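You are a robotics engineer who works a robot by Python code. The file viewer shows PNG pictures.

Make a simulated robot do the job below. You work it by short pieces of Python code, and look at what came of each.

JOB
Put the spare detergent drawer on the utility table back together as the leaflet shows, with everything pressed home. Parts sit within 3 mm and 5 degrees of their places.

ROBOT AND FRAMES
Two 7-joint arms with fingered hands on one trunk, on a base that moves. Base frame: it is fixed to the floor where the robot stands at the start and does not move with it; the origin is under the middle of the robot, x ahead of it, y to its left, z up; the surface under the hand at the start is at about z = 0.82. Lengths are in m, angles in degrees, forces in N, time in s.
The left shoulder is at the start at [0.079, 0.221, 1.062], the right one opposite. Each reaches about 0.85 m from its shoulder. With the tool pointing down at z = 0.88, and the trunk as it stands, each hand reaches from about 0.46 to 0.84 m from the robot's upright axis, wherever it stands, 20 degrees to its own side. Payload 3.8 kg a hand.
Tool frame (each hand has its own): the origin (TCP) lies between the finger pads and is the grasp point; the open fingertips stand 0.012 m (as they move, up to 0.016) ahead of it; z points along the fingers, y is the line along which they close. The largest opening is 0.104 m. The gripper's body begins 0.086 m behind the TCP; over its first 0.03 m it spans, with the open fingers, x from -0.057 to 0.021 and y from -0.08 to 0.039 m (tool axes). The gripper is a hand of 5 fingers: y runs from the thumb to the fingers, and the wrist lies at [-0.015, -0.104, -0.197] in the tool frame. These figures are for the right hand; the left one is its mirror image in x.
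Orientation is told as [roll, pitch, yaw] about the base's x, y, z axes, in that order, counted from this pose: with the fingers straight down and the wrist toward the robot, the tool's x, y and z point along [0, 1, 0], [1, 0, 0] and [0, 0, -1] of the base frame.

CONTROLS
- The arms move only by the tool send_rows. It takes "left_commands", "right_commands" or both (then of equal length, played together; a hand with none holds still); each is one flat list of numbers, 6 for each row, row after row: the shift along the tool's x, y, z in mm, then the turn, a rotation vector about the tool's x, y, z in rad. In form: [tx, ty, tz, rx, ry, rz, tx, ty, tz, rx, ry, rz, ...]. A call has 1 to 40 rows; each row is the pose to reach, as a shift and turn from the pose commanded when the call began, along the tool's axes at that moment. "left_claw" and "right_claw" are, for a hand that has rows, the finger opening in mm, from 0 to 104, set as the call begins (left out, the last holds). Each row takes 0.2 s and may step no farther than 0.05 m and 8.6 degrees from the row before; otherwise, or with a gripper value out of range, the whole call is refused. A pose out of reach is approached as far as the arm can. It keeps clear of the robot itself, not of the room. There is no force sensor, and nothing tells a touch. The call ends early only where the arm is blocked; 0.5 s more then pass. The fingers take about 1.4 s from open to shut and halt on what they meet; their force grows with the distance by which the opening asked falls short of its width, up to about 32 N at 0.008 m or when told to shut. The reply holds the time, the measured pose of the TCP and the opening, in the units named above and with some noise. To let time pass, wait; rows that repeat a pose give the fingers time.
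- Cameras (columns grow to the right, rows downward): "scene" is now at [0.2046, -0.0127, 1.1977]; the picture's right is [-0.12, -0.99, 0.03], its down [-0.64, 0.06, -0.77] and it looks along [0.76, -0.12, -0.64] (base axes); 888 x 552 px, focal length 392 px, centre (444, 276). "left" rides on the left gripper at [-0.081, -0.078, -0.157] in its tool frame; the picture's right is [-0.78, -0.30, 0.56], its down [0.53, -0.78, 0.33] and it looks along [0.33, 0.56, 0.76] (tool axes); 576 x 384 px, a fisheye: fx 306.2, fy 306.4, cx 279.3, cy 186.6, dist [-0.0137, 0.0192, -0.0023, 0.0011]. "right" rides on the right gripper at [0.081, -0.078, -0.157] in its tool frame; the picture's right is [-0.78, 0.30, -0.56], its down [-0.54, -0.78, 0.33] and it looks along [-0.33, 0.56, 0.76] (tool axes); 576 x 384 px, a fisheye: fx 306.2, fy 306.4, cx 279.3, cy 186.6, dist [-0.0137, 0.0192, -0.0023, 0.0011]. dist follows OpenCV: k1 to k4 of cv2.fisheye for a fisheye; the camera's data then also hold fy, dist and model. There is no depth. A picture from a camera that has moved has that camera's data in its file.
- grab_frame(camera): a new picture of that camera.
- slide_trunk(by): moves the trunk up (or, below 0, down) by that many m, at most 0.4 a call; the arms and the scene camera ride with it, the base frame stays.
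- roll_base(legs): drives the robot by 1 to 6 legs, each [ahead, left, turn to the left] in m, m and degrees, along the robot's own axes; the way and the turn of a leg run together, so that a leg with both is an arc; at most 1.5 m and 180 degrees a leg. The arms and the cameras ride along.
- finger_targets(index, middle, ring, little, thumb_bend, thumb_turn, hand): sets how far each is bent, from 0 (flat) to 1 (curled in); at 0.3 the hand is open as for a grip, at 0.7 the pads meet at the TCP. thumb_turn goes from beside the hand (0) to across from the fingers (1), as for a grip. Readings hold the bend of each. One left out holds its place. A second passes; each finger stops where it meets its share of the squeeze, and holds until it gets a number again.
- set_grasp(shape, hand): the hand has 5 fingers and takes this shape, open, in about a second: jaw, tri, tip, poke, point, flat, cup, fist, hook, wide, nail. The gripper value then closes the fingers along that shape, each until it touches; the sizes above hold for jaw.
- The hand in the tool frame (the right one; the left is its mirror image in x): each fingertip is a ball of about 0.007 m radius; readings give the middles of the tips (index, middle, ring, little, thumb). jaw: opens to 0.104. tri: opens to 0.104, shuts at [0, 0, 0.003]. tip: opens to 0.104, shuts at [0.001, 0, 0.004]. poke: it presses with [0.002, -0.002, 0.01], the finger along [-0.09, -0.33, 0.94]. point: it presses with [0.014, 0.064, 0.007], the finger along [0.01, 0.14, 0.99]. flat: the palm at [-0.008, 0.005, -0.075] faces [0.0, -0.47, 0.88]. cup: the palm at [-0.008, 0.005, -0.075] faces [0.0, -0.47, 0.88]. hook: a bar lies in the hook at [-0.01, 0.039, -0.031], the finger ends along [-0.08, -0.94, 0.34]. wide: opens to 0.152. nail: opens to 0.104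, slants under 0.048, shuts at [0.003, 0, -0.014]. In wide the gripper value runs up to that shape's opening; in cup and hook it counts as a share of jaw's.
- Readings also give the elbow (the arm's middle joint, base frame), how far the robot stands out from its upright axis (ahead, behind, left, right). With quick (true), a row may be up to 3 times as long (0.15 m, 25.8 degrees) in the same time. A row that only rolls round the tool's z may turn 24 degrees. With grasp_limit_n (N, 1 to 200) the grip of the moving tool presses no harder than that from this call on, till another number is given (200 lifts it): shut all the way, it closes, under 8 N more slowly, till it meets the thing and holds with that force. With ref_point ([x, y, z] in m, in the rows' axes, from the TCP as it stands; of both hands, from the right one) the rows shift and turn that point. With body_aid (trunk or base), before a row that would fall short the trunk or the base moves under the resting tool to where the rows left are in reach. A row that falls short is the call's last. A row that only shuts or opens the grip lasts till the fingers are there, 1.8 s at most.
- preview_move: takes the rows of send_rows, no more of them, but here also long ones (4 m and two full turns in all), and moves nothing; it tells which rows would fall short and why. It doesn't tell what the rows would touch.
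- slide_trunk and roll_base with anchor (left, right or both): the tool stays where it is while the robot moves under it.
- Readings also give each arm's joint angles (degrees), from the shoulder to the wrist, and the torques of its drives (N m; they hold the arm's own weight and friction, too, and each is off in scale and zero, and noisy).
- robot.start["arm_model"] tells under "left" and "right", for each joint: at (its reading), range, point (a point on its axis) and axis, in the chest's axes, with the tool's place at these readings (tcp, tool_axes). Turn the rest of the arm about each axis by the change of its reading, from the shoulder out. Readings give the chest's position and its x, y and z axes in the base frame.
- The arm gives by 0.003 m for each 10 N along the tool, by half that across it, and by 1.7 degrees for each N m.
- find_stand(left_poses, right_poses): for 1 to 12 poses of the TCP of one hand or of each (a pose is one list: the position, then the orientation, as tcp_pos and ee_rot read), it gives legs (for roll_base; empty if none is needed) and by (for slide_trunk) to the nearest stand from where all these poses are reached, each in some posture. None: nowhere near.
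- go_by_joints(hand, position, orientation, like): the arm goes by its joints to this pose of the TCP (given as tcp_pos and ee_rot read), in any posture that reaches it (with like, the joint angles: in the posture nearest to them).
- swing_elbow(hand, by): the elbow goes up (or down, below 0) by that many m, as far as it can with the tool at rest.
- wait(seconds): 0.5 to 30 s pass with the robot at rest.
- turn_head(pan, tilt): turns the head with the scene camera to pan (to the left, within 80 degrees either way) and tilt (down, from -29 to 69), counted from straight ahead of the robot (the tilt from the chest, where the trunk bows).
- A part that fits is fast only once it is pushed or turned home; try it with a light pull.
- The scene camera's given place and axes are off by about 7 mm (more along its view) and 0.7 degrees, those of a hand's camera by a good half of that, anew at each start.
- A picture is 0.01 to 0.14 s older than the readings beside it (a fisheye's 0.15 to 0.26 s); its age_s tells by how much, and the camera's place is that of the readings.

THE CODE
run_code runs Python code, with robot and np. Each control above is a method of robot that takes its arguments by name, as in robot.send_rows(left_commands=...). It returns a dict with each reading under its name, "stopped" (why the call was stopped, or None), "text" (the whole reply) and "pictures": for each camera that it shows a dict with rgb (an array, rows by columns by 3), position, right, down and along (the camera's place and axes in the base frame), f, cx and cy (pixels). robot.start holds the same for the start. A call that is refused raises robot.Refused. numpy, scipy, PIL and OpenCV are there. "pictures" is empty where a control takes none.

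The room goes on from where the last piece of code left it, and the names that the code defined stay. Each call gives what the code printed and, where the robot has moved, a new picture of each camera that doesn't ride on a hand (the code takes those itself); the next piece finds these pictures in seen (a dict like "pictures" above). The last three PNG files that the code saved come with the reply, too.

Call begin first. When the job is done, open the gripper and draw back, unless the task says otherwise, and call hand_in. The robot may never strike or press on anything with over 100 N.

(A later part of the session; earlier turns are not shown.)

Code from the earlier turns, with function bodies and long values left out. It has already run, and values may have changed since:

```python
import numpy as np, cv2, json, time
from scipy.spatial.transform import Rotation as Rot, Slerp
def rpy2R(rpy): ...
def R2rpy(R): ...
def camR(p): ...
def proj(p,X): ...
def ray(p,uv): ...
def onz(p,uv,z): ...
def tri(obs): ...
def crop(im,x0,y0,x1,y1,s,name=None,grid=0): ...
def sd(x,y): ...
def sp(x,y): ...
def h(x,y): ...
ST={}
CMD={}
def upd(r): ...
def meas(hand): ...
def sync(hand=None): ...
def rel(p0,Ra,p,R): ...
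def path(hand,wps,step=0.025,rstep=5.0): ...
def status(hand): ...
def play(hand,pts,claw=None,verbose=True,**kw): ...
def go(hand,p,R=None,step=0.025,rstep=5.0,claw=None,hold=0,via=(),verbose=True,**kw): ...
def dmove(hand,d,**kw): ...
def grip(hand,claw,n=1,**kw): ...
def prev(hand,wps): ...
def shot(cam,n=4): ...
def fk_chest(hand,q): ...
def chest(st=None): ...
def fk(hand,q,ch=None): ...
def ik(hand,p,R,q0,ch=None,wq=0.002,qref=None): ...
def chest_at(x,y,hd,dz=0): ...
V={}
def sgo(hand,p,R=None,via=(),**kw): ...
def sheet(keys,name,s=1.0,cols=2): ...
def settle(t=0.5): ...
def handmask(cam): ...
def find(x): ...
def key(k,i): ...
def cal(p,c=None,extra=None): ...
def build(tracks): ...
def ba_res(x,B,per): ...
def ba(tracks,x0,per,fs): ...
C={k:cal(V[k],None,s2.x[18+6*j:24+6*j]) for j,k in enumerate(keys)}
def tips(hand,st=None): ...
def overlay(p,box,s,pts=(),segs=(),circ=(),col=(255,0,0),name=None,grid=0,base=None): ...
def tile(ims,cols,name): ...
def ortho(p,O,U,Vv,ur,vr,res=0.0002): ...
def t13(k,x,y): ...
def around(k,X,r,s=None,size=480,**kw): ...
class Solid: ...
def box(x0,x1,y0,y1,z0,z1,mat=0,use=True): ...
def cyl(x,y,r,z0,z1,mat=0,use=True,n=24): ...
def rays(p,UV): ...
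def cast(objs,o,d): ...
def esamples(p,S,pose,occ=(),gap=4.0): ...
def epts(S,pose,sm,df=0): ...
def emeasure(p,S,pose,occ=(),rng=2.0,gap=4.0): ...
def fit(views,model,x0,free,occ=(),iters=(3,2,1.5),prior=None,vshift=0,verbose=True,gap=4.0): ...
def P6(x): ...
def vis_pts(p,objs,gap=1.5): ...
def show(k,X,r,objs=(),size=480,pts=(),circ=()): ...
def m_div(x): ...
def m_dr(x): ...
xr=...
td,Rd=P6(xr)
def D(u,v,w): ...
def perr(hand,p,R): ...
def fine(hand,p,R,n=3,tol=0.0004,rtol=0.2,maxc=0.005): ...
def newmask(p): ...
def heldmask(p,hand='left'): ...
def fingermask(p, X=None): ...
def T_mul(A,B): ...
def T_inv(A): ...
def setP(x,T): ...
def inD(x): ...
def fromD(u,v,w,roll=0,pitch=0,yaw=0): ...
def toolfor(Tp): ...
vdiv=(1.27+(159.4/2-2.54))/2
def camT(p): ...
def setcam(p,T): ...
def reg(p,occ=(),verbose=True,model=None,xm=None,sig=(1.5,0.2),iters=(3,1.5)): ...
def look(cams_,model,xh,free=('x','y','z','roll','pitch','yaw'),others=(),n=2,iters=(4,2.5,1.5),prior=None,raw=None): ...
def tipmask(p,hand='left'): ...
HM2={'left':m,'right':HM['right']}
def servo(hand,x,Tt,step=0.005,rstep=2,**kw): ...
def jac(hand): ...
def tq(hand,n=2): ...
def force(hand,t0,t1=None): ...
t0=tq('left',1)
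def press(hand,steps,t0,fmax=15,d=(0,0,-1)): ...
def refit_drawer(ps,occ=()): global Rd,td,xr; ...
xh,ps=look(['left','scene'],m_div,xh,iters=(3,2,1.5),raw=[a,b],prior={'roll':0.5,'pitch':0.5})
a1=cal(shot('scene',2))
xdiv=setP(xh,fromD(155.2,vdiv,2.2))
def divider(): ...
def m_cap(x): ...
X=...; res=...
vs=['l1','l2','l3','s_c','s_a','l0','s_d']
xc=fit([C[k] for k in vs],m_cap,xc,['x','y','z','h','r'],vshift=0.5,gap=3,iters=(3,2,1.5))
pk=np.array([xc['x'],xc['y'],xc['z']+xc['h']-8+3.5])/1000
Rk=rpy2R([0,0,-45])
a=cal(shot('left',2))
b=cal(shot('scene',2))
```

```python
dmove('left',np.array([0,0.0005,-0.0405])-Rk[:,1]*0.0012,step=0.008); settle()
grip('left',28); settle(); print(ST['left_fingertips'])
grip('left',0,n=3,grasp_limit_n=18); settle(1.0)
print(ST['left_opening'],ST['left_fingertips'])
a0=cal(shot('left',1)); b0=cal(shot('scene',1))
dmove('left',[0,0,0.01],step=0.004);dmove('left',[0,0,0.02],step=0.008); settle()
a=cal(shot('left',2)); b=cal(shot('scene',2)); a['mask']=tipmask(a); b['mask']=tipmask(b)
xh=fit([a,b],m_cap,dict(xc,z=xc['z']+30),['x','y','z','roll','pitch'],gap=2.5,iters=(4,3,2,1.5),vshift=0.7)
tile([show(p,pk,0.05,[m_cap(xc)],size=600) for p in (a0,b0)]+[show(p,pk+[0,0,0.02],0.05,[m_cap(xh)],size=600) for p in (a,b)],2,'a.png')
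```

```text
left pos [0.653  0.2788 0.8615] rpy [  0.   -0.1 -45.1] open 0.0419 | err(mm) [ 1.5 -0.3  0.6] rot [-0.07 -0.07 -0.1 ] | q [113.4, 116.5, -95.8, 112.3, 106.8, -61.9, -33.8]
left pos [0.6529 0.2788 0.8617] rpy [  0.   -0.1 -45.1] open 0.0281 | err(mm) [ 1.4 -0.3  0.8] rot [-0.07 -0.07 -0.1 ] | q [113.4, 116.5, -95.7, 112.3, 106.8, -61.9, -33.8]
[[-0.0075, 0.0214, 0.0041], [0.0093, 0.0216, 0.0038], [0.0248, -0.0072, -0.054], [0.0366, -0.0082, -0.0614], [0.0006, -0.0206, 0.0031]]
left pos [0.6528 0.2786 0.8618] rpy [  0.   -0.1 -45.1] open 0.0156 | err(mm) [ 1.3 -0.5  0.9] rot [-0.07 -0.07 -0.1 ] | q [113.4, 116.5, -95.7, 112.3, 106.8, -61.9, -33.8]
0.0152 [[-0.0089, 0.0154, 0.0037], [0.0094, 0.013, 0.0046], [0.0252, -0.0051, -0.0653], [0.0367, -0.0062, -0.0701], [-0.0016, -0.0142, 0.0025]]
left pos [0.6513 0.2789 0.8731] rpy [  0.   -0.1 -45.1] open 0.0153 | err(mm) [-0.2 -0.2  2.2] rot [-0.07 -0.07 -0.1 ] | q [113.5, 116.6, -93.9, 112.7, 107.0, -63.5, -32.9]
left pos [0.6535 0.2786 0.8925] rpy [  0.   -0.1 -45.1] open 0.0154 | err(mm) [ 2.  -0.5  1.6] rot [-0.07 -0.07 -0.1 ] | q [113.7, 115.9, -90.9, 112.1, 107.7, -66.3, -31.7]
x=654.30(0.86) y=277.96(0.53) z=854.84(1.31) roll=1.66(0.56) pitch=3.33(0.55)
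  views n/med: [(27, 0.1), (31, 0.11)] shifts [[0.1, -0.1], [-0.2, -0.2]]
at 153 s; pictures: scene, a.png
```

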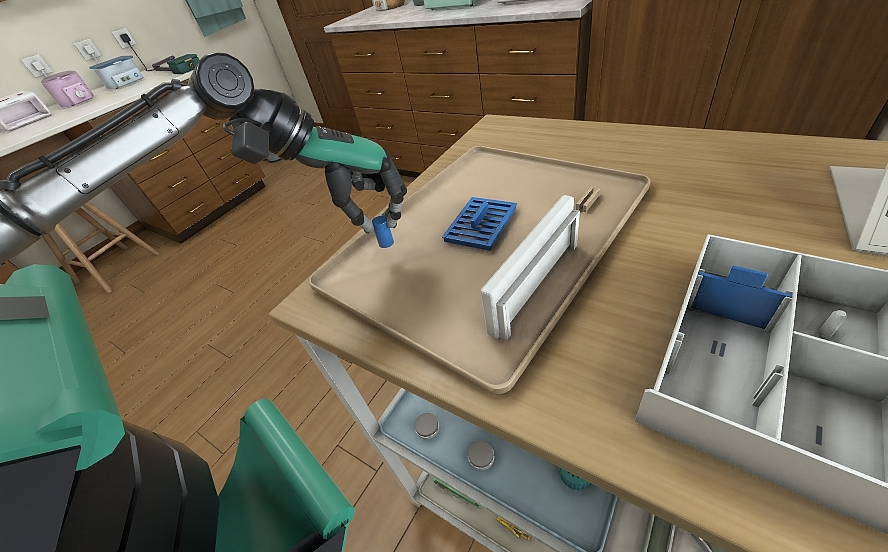

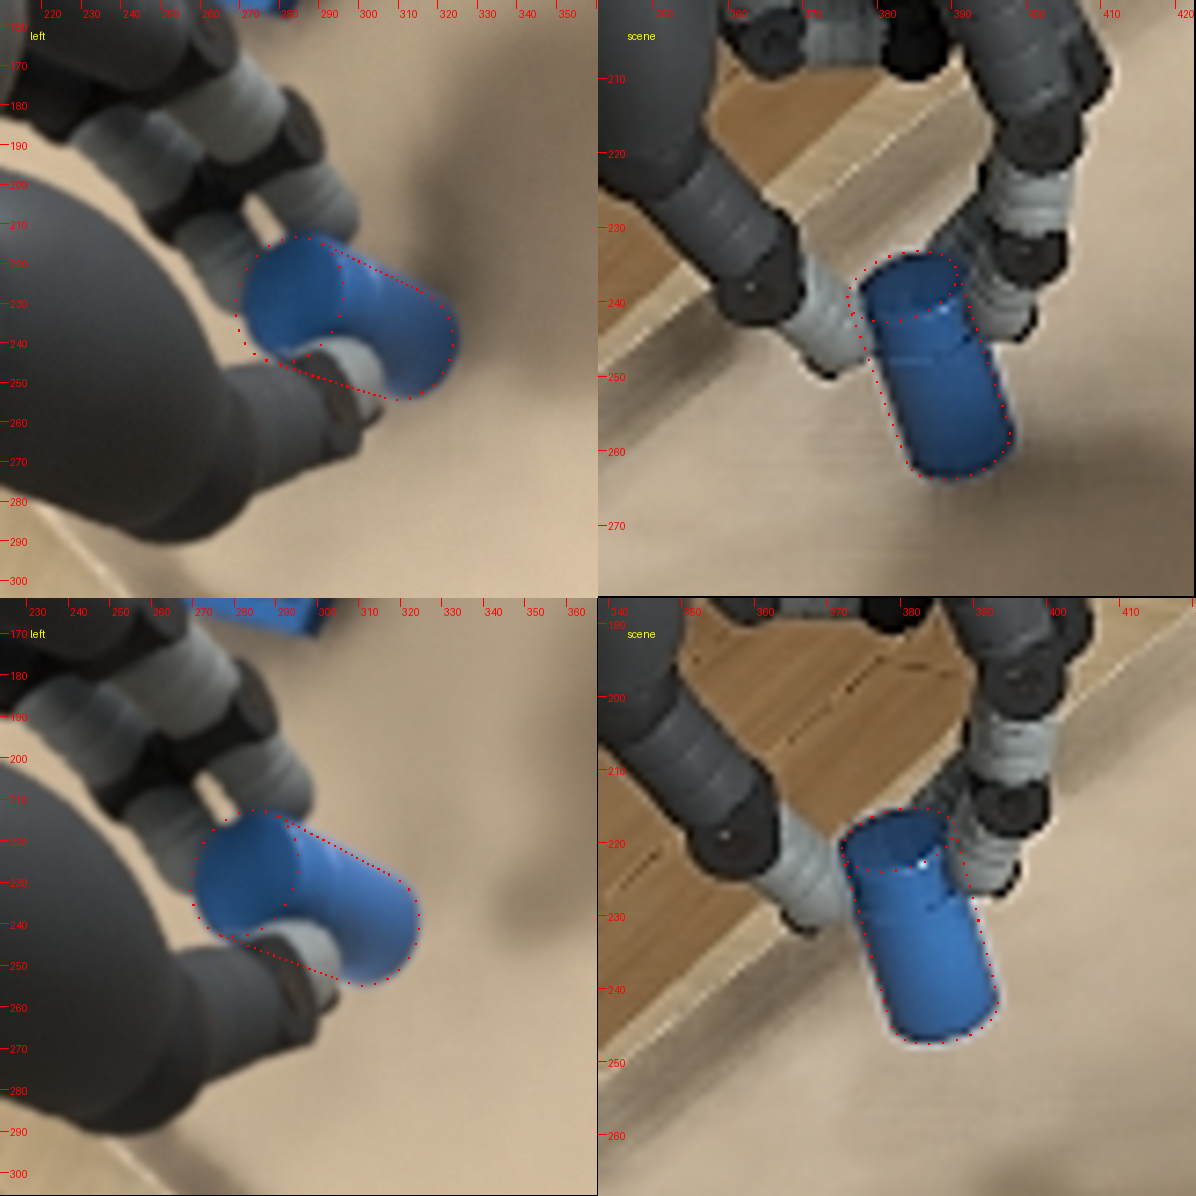

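```python
Rz=lambda a:Rot.from_euler('z',a,degrees=True).as_matrix()
xh=setP(xh,(P6(xh)[0],P6(xh)[1]@Rz(-45)))
G=T_mul(T_inv(meas('left')),P6(xh)); print(G[0]*1000)
CY=-6
Tt=toolfor(fromD(xr['pu'],xr['pv'],58,0,0,CY)); print(Tt[0],R2rpy(Tt[1]))
r=sgo('left',Tt[0],Tt[1],via=[([0.652,0.275,0.975],None),([Tt[0][0],Tt[0][1],0.975],Tt[1])],step=0.02)
upd(robot.turn_head(pan=8,tilt=30)); settle()
print(ST['left_opening'],ST['left_fingertips'])
a=cal(shot('left',2)); b=cal(shot('scene',2))
m=np.zeros((384,576),np.uint8)
cv2.fillPoly(m,[np.array([(0,200),(85,205),(130,140),(195,110),(235,125),(275,160),(296,180),(303,208),(285,208),(268,220),(266,236),(285,238),(300,238),(308,250),(303,268),(270,280),(255,294),(225,294),(175,275),(150,330),(150,384),(0,384)])],1)
HM2['left']=m; a['mask']=m; b['mask']=tipmask(b)
xh=setP(xh,T_mul(meas('left'),G))
refit_drawer([a,b],occ=[divider(),m_cap(xh)])
def fitcap(ps,xh,iters=(4,2.5,1.5)):
    return look([p['cam'] for p in ps],m_cap,xh,free=('x','y','z','roll','pitch'),others=[divider()],raw=ps,iters=iters)
xh,ps=fitcap([a,b],xh)
def pipe(): return [cyl(xr['pu'],xr['pv'],4.2,xr['ph']-0.1,xr['ph']),cyl(xr['pu'],xr['pv'],5,3,xr['ph']-2)],P6(xr)
tile([show(p,D(169,-39,55),0.06,[m_cap(xh),m_dr(xr),pipe()],size=740) for p in ps],2,'a.png')
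```

```text
[ 0.0432  0.8767 37.6585]
[ 0.657  -0.2148  0.9192] [  1.1885  -3.6227 -15.8252]
left pos [ 0.6564 -0.2146  0.921 ] rpy [  0.9  -3.5 -16. ] open 0.0153 | err(mm) [-0.6  0.2  1.8] rot [-0.24  0.2  -0.19] | q [112.8, 30.7, -90.6, 107.9, 57.9, -85.8, 81.7]
0.0153 [[-0.0082, 0.0142, 0.0035], [0.0099, 0.0116, 0.0025], [0.0252, -0.0051, -0.0653], [0.0376, -0.0054, -0.071], [-0.0006, -0.015, 0.0031]]
x=499.03(0.13) y=-148.54(0.16) yaw=-9.91(0.03)
  views n/med: [(228, 0.16), (270, 0.11)] shifts [[-0.4, 0.2], [-1.3, -0.3]]
reg left [ 0.66  0.16  0.31  0.08 -0.04  0.06] 263 0.14
reg scene [ 0.21  0.29  0.05 -0.01  0.15  0.  ] 321 0.1
x=659.24(0.49) y=-217.87(0.21) z=885.01(0.66) roll=-0.54(0.51) pitch=-3.10(0.68)
  views n/med: [(38, 0.34), (18, 0.19)] shifts [[-0.0, 0.0], [0.0, -0.0]]
in drawer frame [169.76 -40.73  61.3   -0.54  -3.1   -6.02]
at 162 s; pictures: scene, a.png
```

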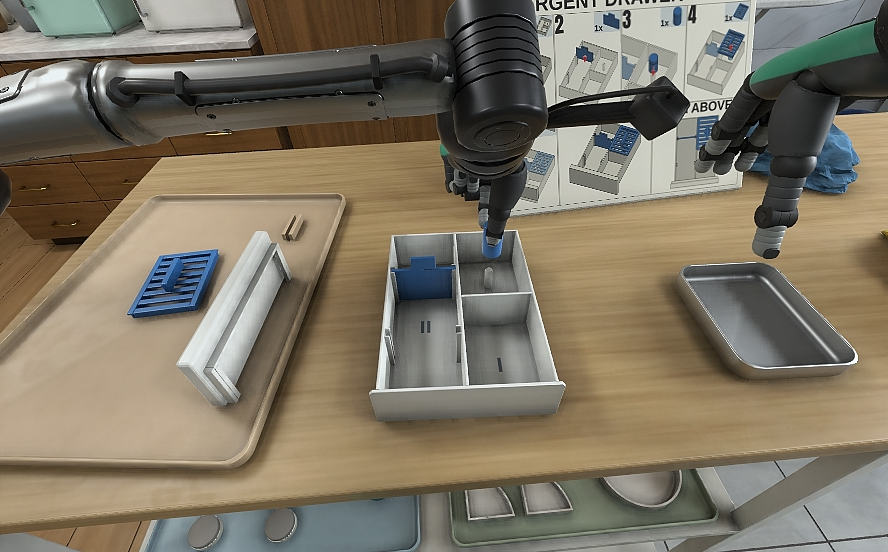

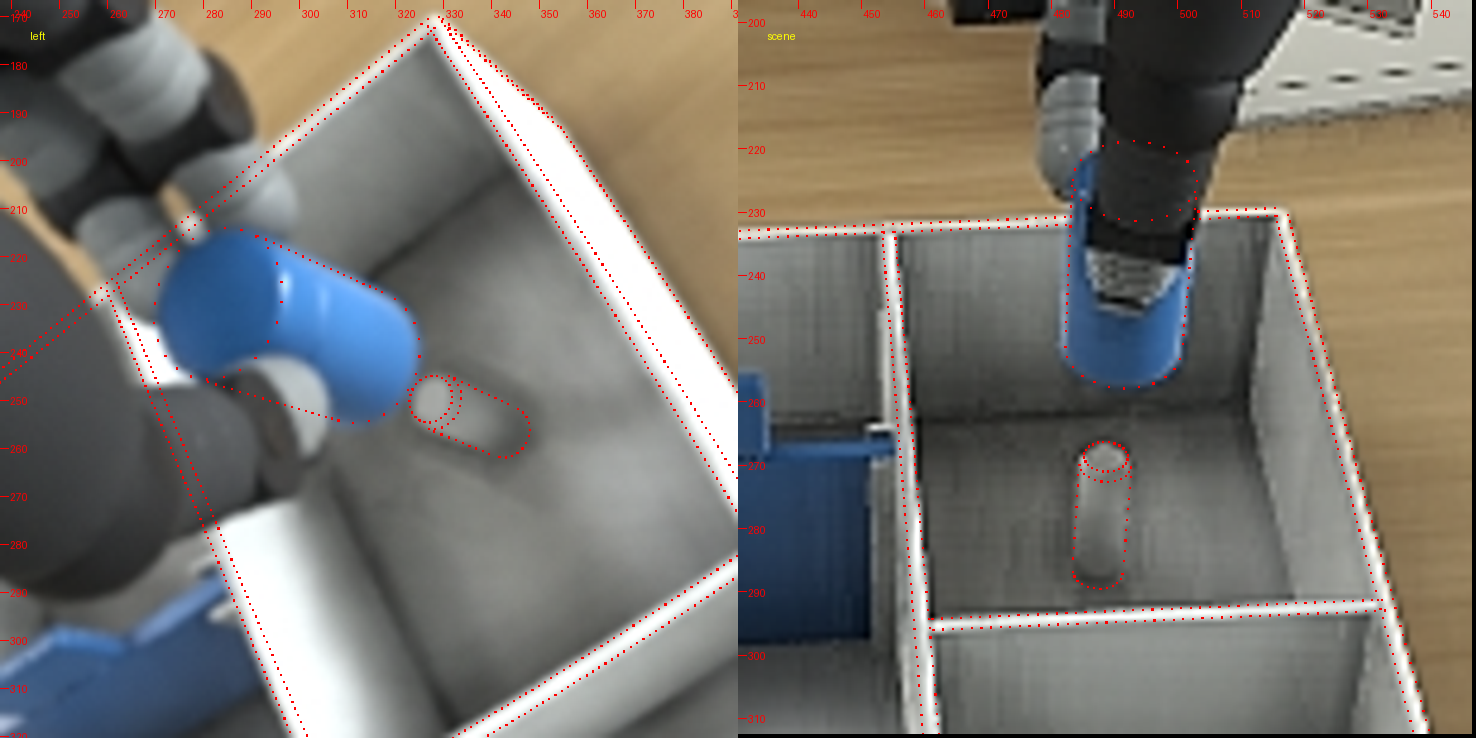

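```python
TC={}
for hd,k in [('left','l0'),('right','r0')]:
    Ts=[T_mul(T_inv((np.array(v['st'][hd+'_tcp_pos']),rpy2R(v['st'][hd+'_ee_rot']))),camT(cal(v))) for v in V.values() if v['cam']==hd]
    TC[hd]=(np.mean([t[0] for t in Ts],0),Rot.from_matrix([t[1] for t in Ts]).mean().as_matrix()); print(hd,TC[hd][0])
def hand_pts(hand,p,R):
    sx=1 if hand=='right' else -1
    P=np.array([[0.006,0.06,0.01],[-0.03,0.06,0.005],[-0.045,0.057,-0.015],[0,-0.06,0.01],[-0.05,0.05,-0.08],[0.02,0.05,-0.08],[0,-0.07,-0.07],[-0.015,-0.05,-0.13],[-0.015,-0.104,-0.197],[0.081,-0.078,-0.157],[0.09,-0.09,-0.18]])*[sx,1,1]
    return p+P@R.T
def leaf_dist(P):
    # leaflet as a box in its own axes
    o=np.array([0.795,-0.275,0.82]); Rl=Rz(-3.3); Q=(P-o)@Rl
    lo=np.array([-0.005,-0.45,0]); hi=np.array([0.16,0.01,0.27])
    return np.linalg.norm(np.maximum(0,np.maximum(lo-Q,Q-hi)),axis=1).min()
def viewsearch(hand,target,cams_,avoid,n=4000,q0=None,uvbox=((60,230),(40,300)),zmin=0.9,top=4,seed=0,clear=0.09):
    rs=np.random.RandomState(seed); out=[]; q0=np.array(ST[hand+'_joint angles']) if q0 is None else q0
    base=V['r0' if hand=='right' else 'l0']; Rc0=CMD[hand][1]
    for i in range(n):
        c=np.array(cams_[0])+(np.array(cams_[1])-cams_[0])*rs.rand(3)
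        R=rpy2R([rs.uniform(-70,70),rs.uniform(-70,30),rs.uniform(-60,90)*(1 if hand=='right' else -1)])
        p=c-R@TC[hand][0]; pc=setcam(base,T_mul((p,R),TC[hand])); u,v=proj(pc,target)
        if not(uvbox[0][0]<u<uvbox[0][1] and uvbox[1][0]<v<uvbox[1][1]): continue
        P=hand_pts(hand,p,R)
        if P[:,2].min()<zmin or P[8,2]<zmin+0.04 or leaf_dist(P)<0.04: continue
        if len(avoid) and np.linalg.norm(P[:,None]-avoid[None],axis=2).min()<clear: continue
        out.append((np.degrees(Rot.from_matrix(R@Rc0.T).magnitude()),p,R,(u,v),c))
    out.sort(key=lambda o:o[0]); res=[]
    for ang,p,R,uv,c in out[:60]:
        q,e,er,mg=ik(hand,p,R,q0)
        if e<0.5 and er<0.5 and mg>8: res.append((p,R,q)); print(len(res)-1,'p',p,'rpy',np.round(R2rpy(R)),'uv',np.round(uv),'cam',c,'q',np.round(q),'m %.0f'%mg)
        if len(res)>=top: break
    return res
av=np.r_[hand_pts('left',*meas('left')),hand_pts('left',meas('left')[0]-[0,0,0.05],meas('left')[1])]
res=viewsearch('right',D(169,-39,50),([0.62,-0.47,1.0],[0.70,-0.40,1.08]),av,n=8000)
```

```text
left [-0.0799 -0.0864 -0.166 ]
right [ 0.081  -0.077  -0.1563]
at 162 s; pictures: none, as the robot has not moved
```

```python
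print(status('right'))
res=viewsearch('right',D(169,-39,50),([0.54,-0.50,0.98],[0.68,-0.38,1.12]),av,n=20000,uvbox=((25,230),(30,340)),top=8)
```

```text
right pos [ 0.5495 -0.3816  0.9985] rpy [  0.1   0.1 -20.2] open 0.1036 | err(mm) [-0.5 -1.6 -1.5] rot [ 0.13  0.06 -0.2 ] | q [96.6, 53.6, -56.9, 120.2, -114.0, 98.1, -122.0]
0 p [ 0.6762 -0.4213  0.9247] rpy [ 24.   6. -17.] uv [ 33. 245.] cam [ 0.6238 -0.3958  1.1078] q [  97.   49.  -72.   86.  -96.   64. -138.] m 34
1 p [ 0.6589 -0.4333  0.9168] rpy [19. -1.  0.] uv [ 39. 149.] cam [ 0.5792 -0.4078  1.0898] q [  93.   53.  -69.   88.  -90.   61. -162.] m 10
2 p [ 0.6674 -0.4258  0.9475] rpy [ 29.  -7. -17.] uv [ 41. 260.] cam [ 0.571  -0.4035  1.1122] q [  83.   57.  -57.   99. -103.   54. -137.] m 35
3 p [ 0.6707 -0.4617  0.9292] rpy [ 32.   3. -17.] uv [ 26. 252.] cam [ 0.6006 -0.4571  1.1081] q [  89.   55.  -64.   85.  -89.   59. -146.] m 26
4 p [ 0.6381 -0.4436  0.9446] rpy [ 31.  -2. -31.] uv [ 33. 283.] cam [ 0.5614 -0.4124  1.118 ] q [  90.   65.  -66.  107. -109.   56. -115.] m 37
5 p [ 0.675  -0.438   0.9543] rpy [ 32. -12. -10.] uv [ 42. 252.] cam [ 0.5625 -0.432   1.11  ] q [  78.   56.  -51.   93.  -94.   51. -154.] m 18
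6 p [ 0.6434 -0.4142  0.917 ] rpy [31. -5. -3.] uv [ 77. 186.] cam [ 0.5497 -0.4221  1.0846] q [  75.   56.  -50.   95.  -88.   56. -159.] m 13
7 p [ 0.6332 -0.421   0.921 ] rpy [33. -3. -1.] uv [ 89. 176.] cam [ 0.5472 -0.4388  1.0919] q [  73.   55.  -46.   92.  -85.   62. -163.] m 9
at 162 s; pictures: none, as the robot has not moved
```

```python
RV=(np.array([0.65,-0.415,0.925]),rpy2R([33,-4,-6]))
print(leaf_dist(hand_pts('right',*RV)),hand_pts('right',*RV)[:,2].min())
r=sgo('right',*RV,step=0.02); settle()
xh,ps=look(['left','scene','right'],m_cap,xh,free=('x','y','z','roll','pitch'),others=[divider()])
tile([show(p,D(169,-39,62),0.05,[m_cap(xh),m_dr(xr),pipe()],size=490) for p in ps],3,'a.png')
crop(ps[2],0,0,576,384,2,'right.png')
```

```text
0.07106292296166654 0.908702880730705
right pos [ 0.652  -0.4195  0.9257] rpy [33.  -4.  -6.4] open 0.1036 | err(mm) [ 2.  -4.5  0.7] rot [-0.   0.  -0.4] | q [75.2, 54.5, -49.0, 93.2, -90.4, 57.9, -155.1]
reg left [ 0.54 -0.03  0.28  0.09  0.03  0.11] 263 0.12
reg scene [ 0.06  0.19  0.14 -0.02  0.17 -0.  ] 324 0.09
reg right [-0.34  0.63 -0.31  0.12  0.08  0.13] 190 0.12
x=658.64(0.23) y=-219.58(0.21) z=885.40(0.31) roll=-2.33(0.46) pitch=-3.76(0.47)
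  views n/med: [(34, 0.46), (17, 0.16), (56, 0.38)] shifts [[0.0, -0.0], [0.0, -0.0], [-0.1, 0.0]]
in drawer frame [169.45 -42.51  61.69  -2.33  -3.76  -6.02]
at 165 s; pictures: scene, a.png, right.png
```

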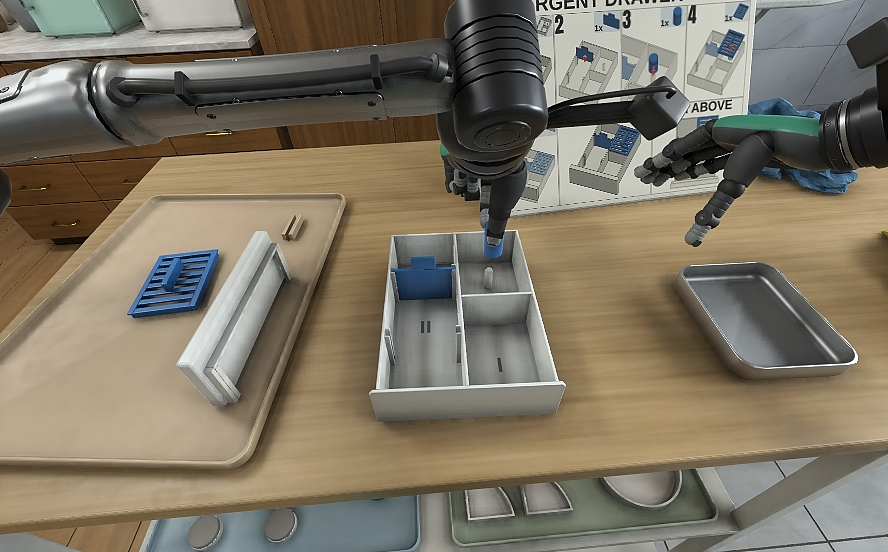

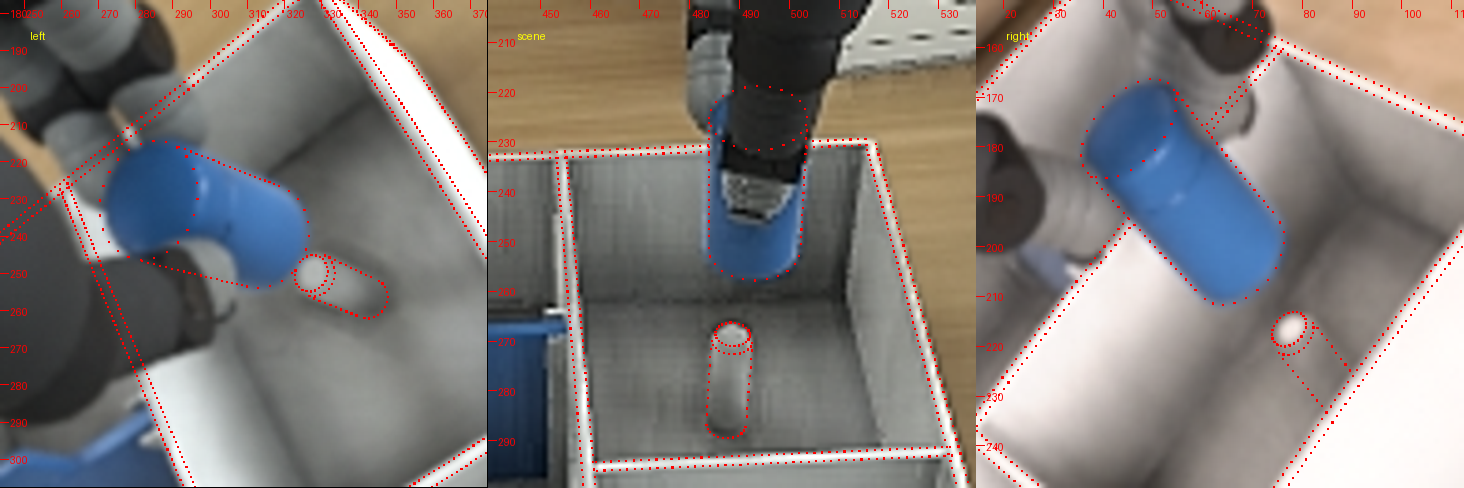

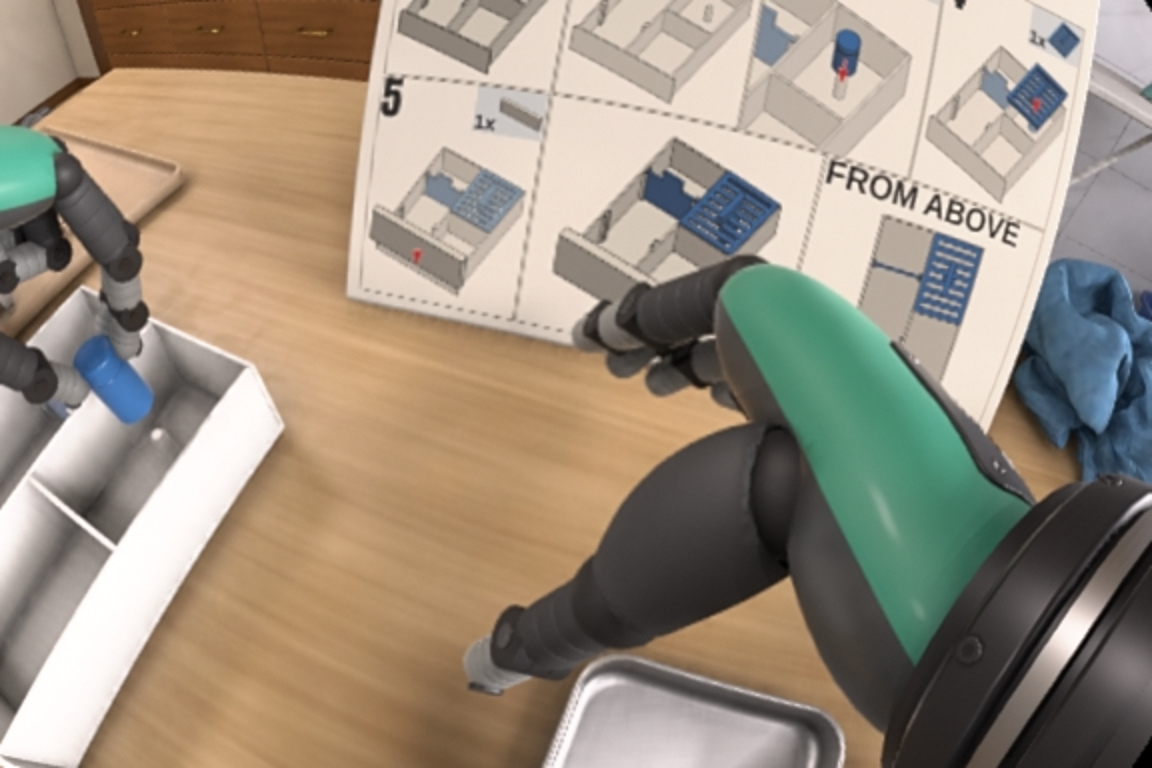

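```python
xh=fit(ps,m_cap,xh,['x','y','z','roll','pitch','r','h'],occ=[m_dr(xr),divider()],gap=2.5,iters=(2,1.5,1.5),vshift=0.15); print(inD(xh))
print(ST['left_fingertips'])
xh=servo('left',xh,fromD(xr['pu'],xr['pv'],43,0,0,CY))
xh,ps=look(['left','scene','right'],m_cap,xh,free=('x','y','z','roll','pitch'),others=[divider()])
print(ST['left_fingertips'])
tile([show(p,D(169,-39,52),0.045,[m_cap(xh),m_dr(xr),pipe()],size=490) for p in ps],3,'a.png')
```

```text
x=658.35(0.26) y=-219.74(0.22) z=885.64(0.36) roll=-2.64(0.62) pitch=-3.22(0.49) r=10.47(0.10) h=39.18(0.48)
  views n/med: [(35, 0.41), (17, 0.1), (56, 0.22)] shifts [[0.0, -0.1], [-0.0, 0.0], [-0.0, 0.0]]
[169.1971 -42.7265  61.9307  -2.637   -3.2226  -6.0192]
[[-0.0082, 0.0142, 0.0035], [0.0071, 0.0115, 0.0033], [0.0252, -0.0051, -0.0653], [0.0376, -0.0054, -0.071], [-0.0013, -0.0153, 0.0032]]
left pos [ 0.66   -0.2156  0.902 ] rpy [  3.7  -0.5 -15.8] open 0.0148 | err(mm) [ 0.5 -2.5  1.4] rot [-0.15 -0.06  0.02] | q [111.5, 28.2, -91.6, 104.2, 59.2, -87.0, 79.5]
reg left [ 2.27  0.58 -0.6   0.13 -0.03  0.03] 257 0.12
reg scene [-0.02  0.25  0.06 -0.02  0.17 -0.02] 324 0.11
reg right [-0.19  0.68 -0.37  0.14  0.02  0.1 ] 179 0.09
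x=659.51(0.28) y=-217.38(0.24) z=866.90(0.41) roll=1.10(0.48) pitch=-0.45(0.50)
  views n/med: [(39, 0.43), (19, 0.44), (51, 0.31)] shifts [[0.0, 0.0], [-0.0, -0.0], [-0.0, -0.0]]
in drawer frame [169.93 -40.2   43.18   1.1   -0.45  -6.  ]
[[-0.0082, 0.0142, 0.0035], [0.0071, 0.0115, 0.0033], [0.0252, -0.0051, -0.0653], [0.0376, -0.0054, -0.071], [-0.0013, -0.0153, 0.0032]]
at 166 s; pictures: scene, a.png
```

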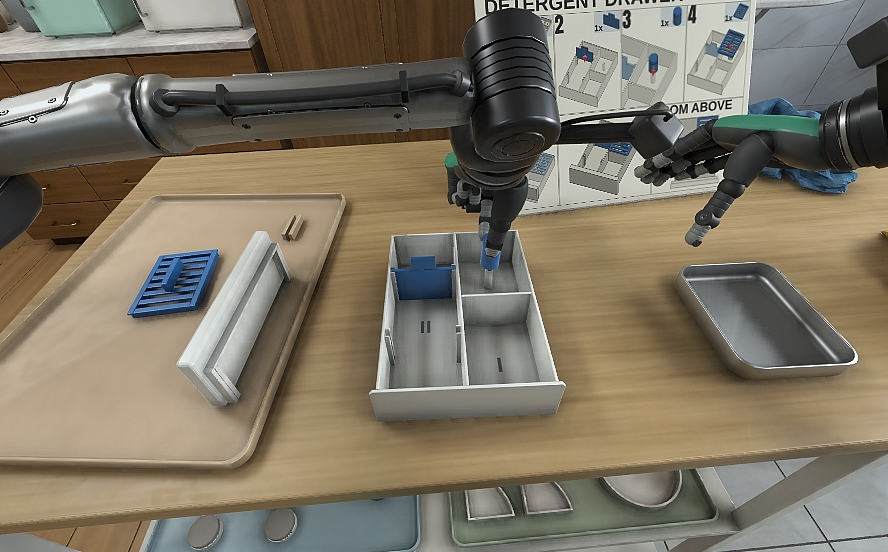

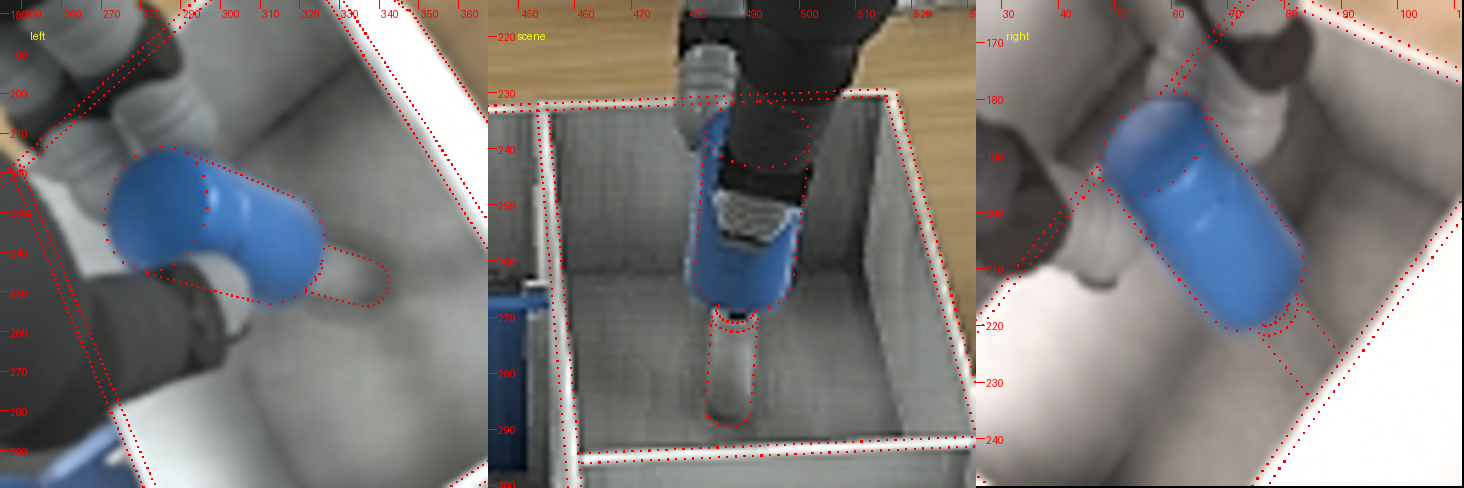

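```python
dmove('left',Rd@np.array([-0.0002,0.0009,-0.0065]),step=0.002); t0=tq('left',1)
xh=setP(xh,fromD(xr['pu'],xr['pv'],36.7,0.5,0,CY))
xh,ps=look(['left','scene','right'],m_cap,xh,free=('x','y','z','roll','pitch'),others=[divider()],iters=(3,2,1.5))
tile([show(p,D(169,-39,45),0.04,[m_cap(xh),m_dr(xr),pipe()],size=490) for p in ps]+[show(p,D(169,-39,45),0.04,[],size=490) for p in ps],3,'a.png')
```

```text
left pos [ 0.6596 -0.2131  0.8953] rpy [  3.7  -0.5 -15.8] open 0.0146 | err(mm) [ 0.2 -1.   1.2] rot [-0.15 -0.06  0.02] | q [110.8, 28.8, -92.0, 104.9, 58.3, -86.6, 80.0]
reg left [ 1.99  0.17 -1.17  0.04 -0.11  0.14] 259 0.11
reg scene [ 0.05  0.19  0.08 -0.02  0.17  0.  ] 322 0.1
reg right [-0.32  0.63 -0.41  0.14  0.04  0.09] 187 0.1
x=659.71(0.28) y=-213.50(0.25) z=858.84(0.35) roll=0.63(0.49) pitch=-0.31(0.46)
  views n/med: [(37, 0.4), (17, 0.37), (53, 0.28)] shifts [[0.1, -0.1], [-0.0, 0.1], [-0.1, -0.1]]
in drawer frame [169.46 -36.34  35.12   0.63  -0.31  -6.  ]
at 169 s; pictures: scene, a.png
```

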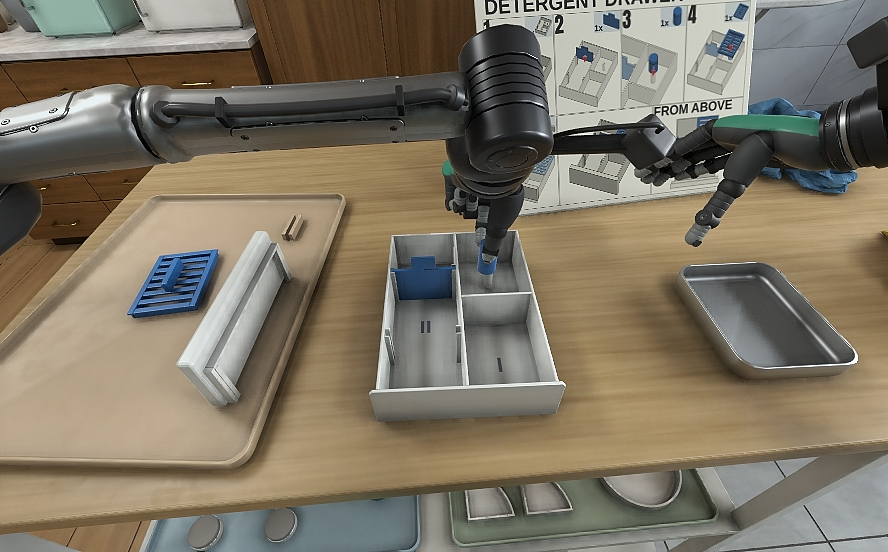

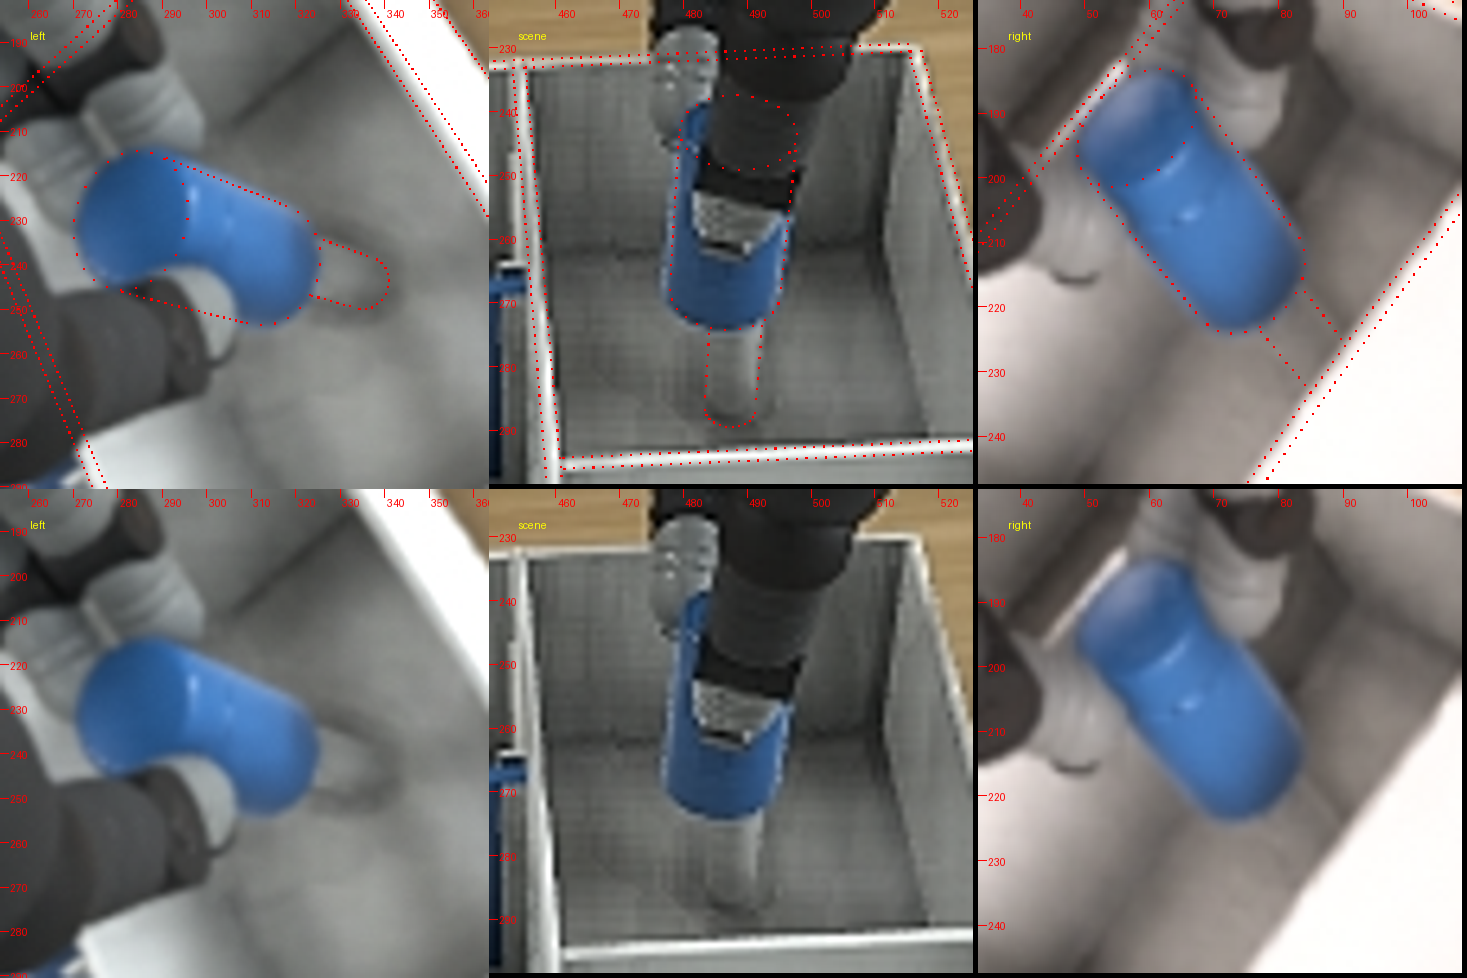

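```python
dmove('left',Rd@np.array([0,-0.0027,0.008]),step=0.003,verbose=False); settle()
dmove('left',[0,0,-0.0072],step=0.002); t0=tq('left',1)
xh=setP(xh,fromD(xr['pu'],xr['pv'],36,0.5,0,CY))
xh,ps=look(['left','scene','right'],m_cap,xh,free=('x','y','z','roll','pitch'),others=[divider()],iters=(3,2,1.5))
tile([show(p,D(169,-39,45),0.04,[m_cap(xh),m_dr(xr),pipe()],size=490) for p in ps]+[show(p,D(169,-39,45),0.04,[],size=490) for p in ps],3,'a.png')
```

```text
left pos [ 0.6576 -0.2146  0.8957] rpy [  3.7  -0.5 -15.8] open 0.0146 | err(mm) [-1.4  0.2  0.8] rot [-0.15 -0.06  0.02] | q [110.7, 28.1, -91.7, 104.5, 58.3, -87.0, 80.0]
reg left [ 1.59  0.56 -0.23  0.15  0.13  0.02] 259 0.13
reg scene [-0.    0.19  0.09 -0.02  0.17 -0.01] 320 0.1
reg right [-0.25  0.37 -0.48  0.09  0.04  0.08] 182 0.1
x=658.31(0.27) y=-216.94(0.24) z=860.31(0.36) roll=0.63(0.49) pitch=-0.09(0.46)
  views n/med: [(37, 0.4), (15, 0.32), (53, 0.25)] shifts [[0.0, -0.0], [-0.0, 0.1], [-0.1, -0.0]]
in drawer frame [168.68 -39.97  36.59   0.63  -0.09  -6.  ]
at 172 s; pictures: scene, a.png
```

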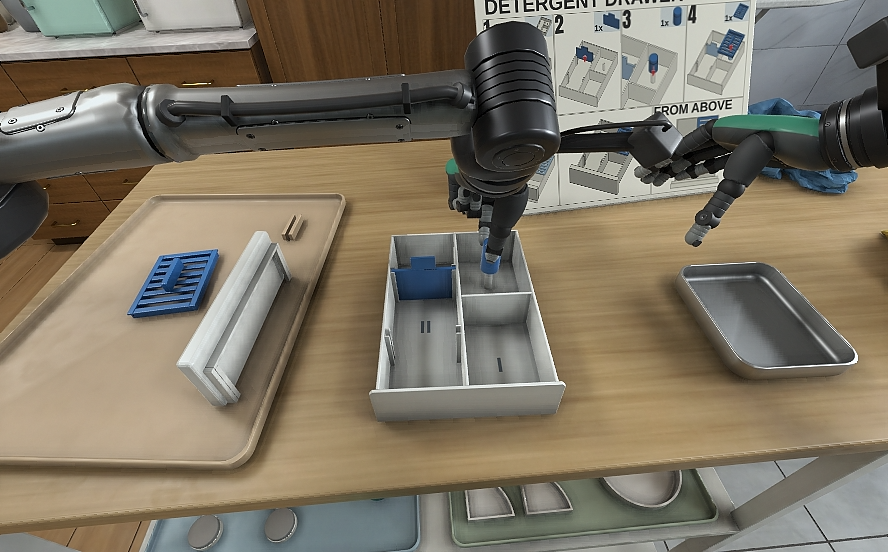

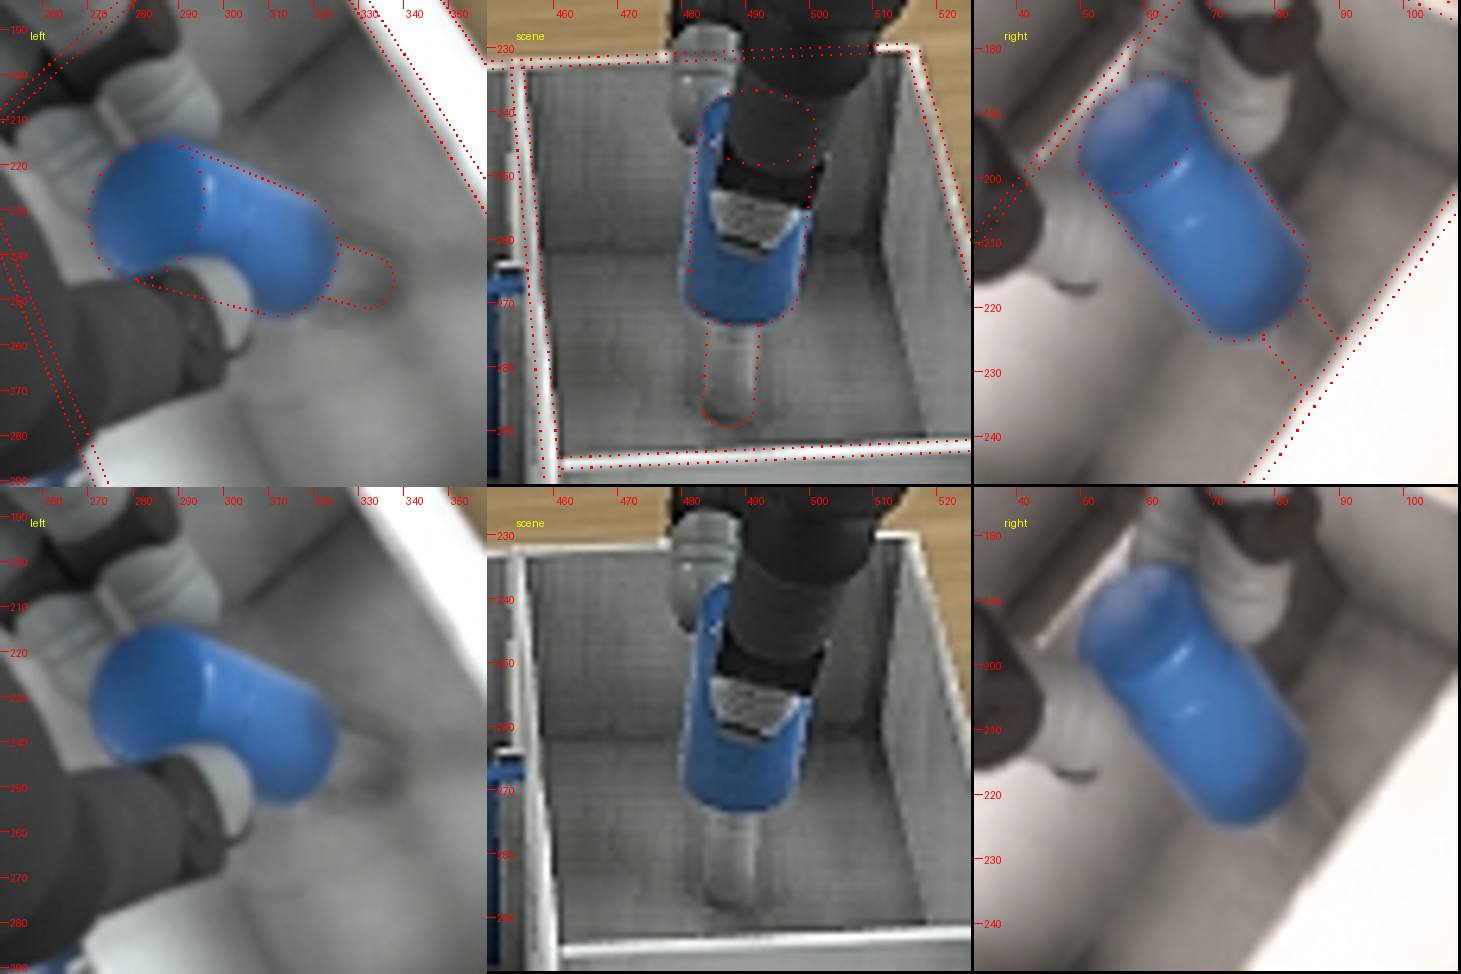

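```python
dmove('left',Rd@np.array([0.0006,0.0003,-0.002]),step=0.002,verbose=False); settle(); print(force('left',t0))
tot=2+press('left',[2,2,2,2],t0,fmax=4)
xh['z']-=tot
xh,ps=look(['left','scene','right'],m_cap,xh,free=('x','y','z','roll','pitch'),others=[divider()],iters=(4,2,1.5))
tile([show(p,D(169,-39,40),0.04,[m_cap(xh),m_dr(xr),pipe()],size=490) for p in ps],3,'a.png')
```

```text
[-0.1  0.   0.1]
down 2.0 z 892.2 lag [ 0.2 -1.4  1.3] F [-0.5 -0.3  0.3] tips z [4.8 3.4 2.7]
down 4.0 z 889.9 lag [-0.1 -0.7  1. ] F [ 0.1  0.2 -0.1] tips z [4.8 3.4 2.7]
down 6.0 z 887.2 lag [ 1.  -0.9  0.3] F [ 0.2 -0.   0.3] tips z [4.8 3.4 2.7]
down 8.0 z 885.6 lag [ 1.3 -0.1  0.7] F [ 0.2 -0.   0.2] tips z [4.8 3.4 2.7]
reg left [ 1.34 -0.6  -0.3   0.23 -0.02  0.09] 250 0.11
reg scene [ 0.07  0.22  0.08 -0.01  0.16 -0.01] 320 0.1
reg right [-0.3   0.19 -0.38  0.09  0.03  0.05] 179 0.11
x=659.81(0.28) y=-216.39(0.25) z=849.89(0.39) roll=1.84(0.55) pitch=2.02(0.50)
  views n/med: [(36, 0.6), (19, 0.34), (44, 0.3)] shifts [[0.1, -0.1], [-0.1, 0.0], [-0.1, -0.0]]
in drawer frame [170.06 -39.17  26.18   1.84   2.02  -6.  ]
at 178 s; pictures: scene, a.png
```

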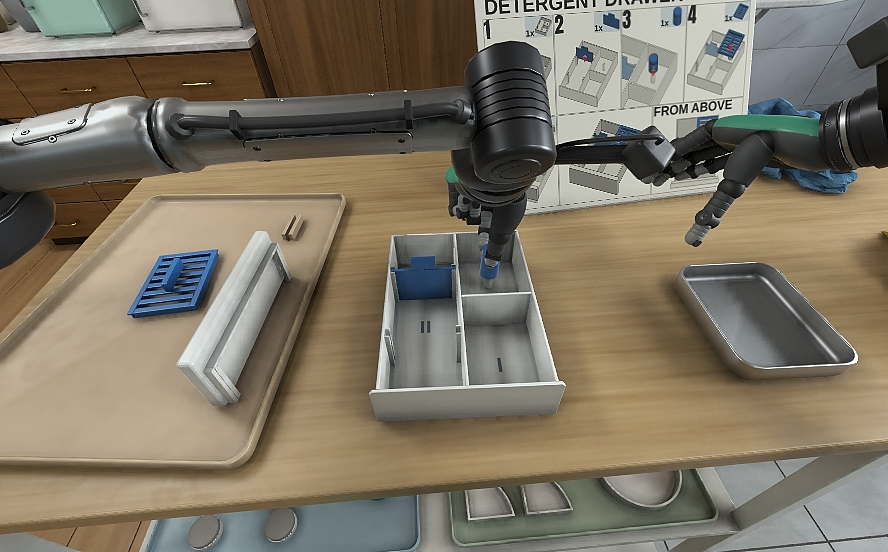

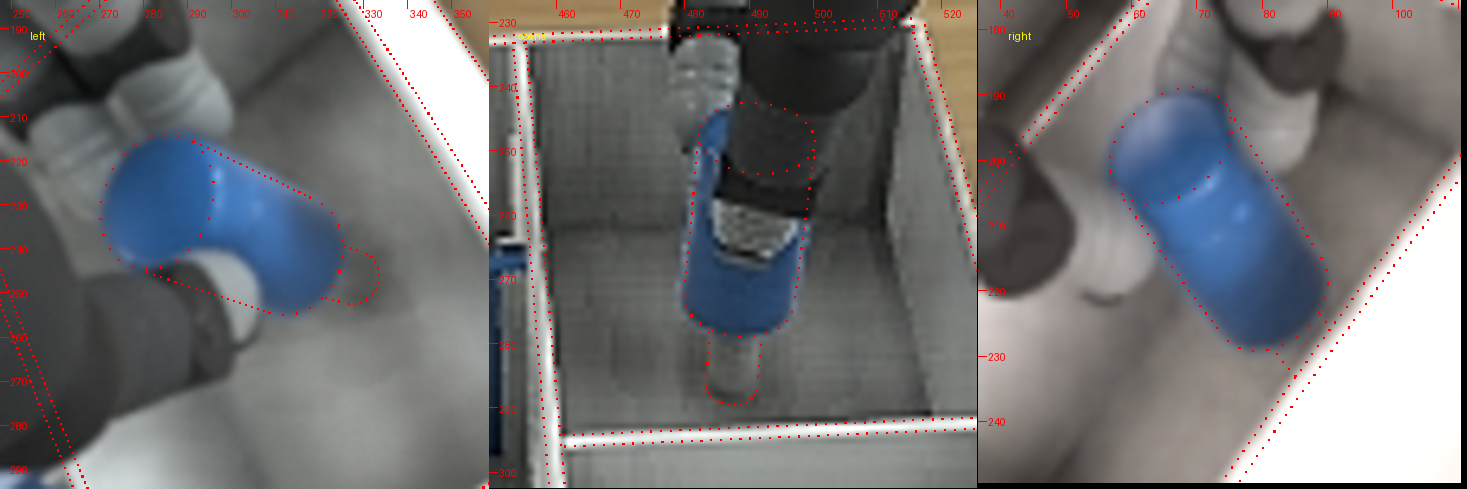

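```python
dmove('left',Rd@np.array([-0.0008,0.0005,-0.003]),step=0.002,verbose=False); settle(); print(force('left',t0))
tot=3+press('left',[4,4,3,2,2,2,2,2,2],t0,fmax=6)
xh['z']-=min(tot,23); xh['roll']=xh['pitch']=0
xh,ps=look(['left','scene','right'],m_cap,xh,free=('x','y','z','roll','pitch'),others=[divider()],iters=(4,2,1.5))
tile([show(p,D(169,-39,30),0.045,[m_cap(xh),m_dr(xr),pipe()],size=490) for p in ps]+[show(p,D(169,-39,30),0.045,[],size=490) for p in ps],3,'a.png')
```

```text
[-0.3  0.1  0.3]
down 4.0 z 879.1 lag [-0.4 -1.1  1.2] F [-1.   0.2  1. ] tips z [4.8 3.4 2.7]
down 8.0 z 874.4 lag [-0.5 -1.3  0.5] F [-1.2  0.1 -0.4] tips z [4.8 3.4 2.7]
down 11.0 z 870.4 lag [-0.5 -1.4 -0.5] F [-1.  -0.7  0.7] tips z [3.9 4.3 3. ]
down 13.0 z 868.7 lag [ 0.5  0.1 -0.2] F [-1.2  0.1 -0.1] tips z [3.9 4.3 3.3]
down 15.0 z 866.8 lag [-1.1  0.1 -0.1] F [-0.4  0.6  0.5] tips z [3.9 4.6 3.6]
down 17.0 z 866.2 lag [-0.3 -0.   1.3] F [-0.8  0.3  0.4] tips z [3.9 4.6 3.6]
down 19.0 z 864.0 lag [-1.1 -1.7  1.1] F [-0.9 -0.5  0.1] tips z [2.5 3.9 3.5]
down 21.0 z 862.9 lag [-0.6 -0.6  2. ] F [-1.2  0.1 -1.7] tips z [2.5 4.1 3.5]
down 23.0 z 862.3 lag [-0.6 -1.   3.4] F [-1.   0.5 -5.2] tips z [2.5 2.8 3.5]
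reg left [-0.57 -0.65  1.82 -0.09 -0.01 -0.23] 247 0.11
reg scene [ 1.06 -0.63  1.03 -0.02 -0.13 -0.33] 312 0.11
reg right [-0.5  -1.31  0.92  0.31 -0.07 -0.17] 166 0.07
x=658.81(0.38) y=-216.62(0.34) z=827.73(0.46) roll=0.58(0.75) pitch=0.42(0.59)
  views n/med: [(35, 0.56), (13, 0.19), (32, 0.37)] shifts [[0.0, 0.0], [-0.0, -0.1], [0.0, -0.0]]
in drawer frame [169.11 -39.57   4.02   0.58   0.42  -6.  ]
at 189 s; pictures: scene, a.png
```

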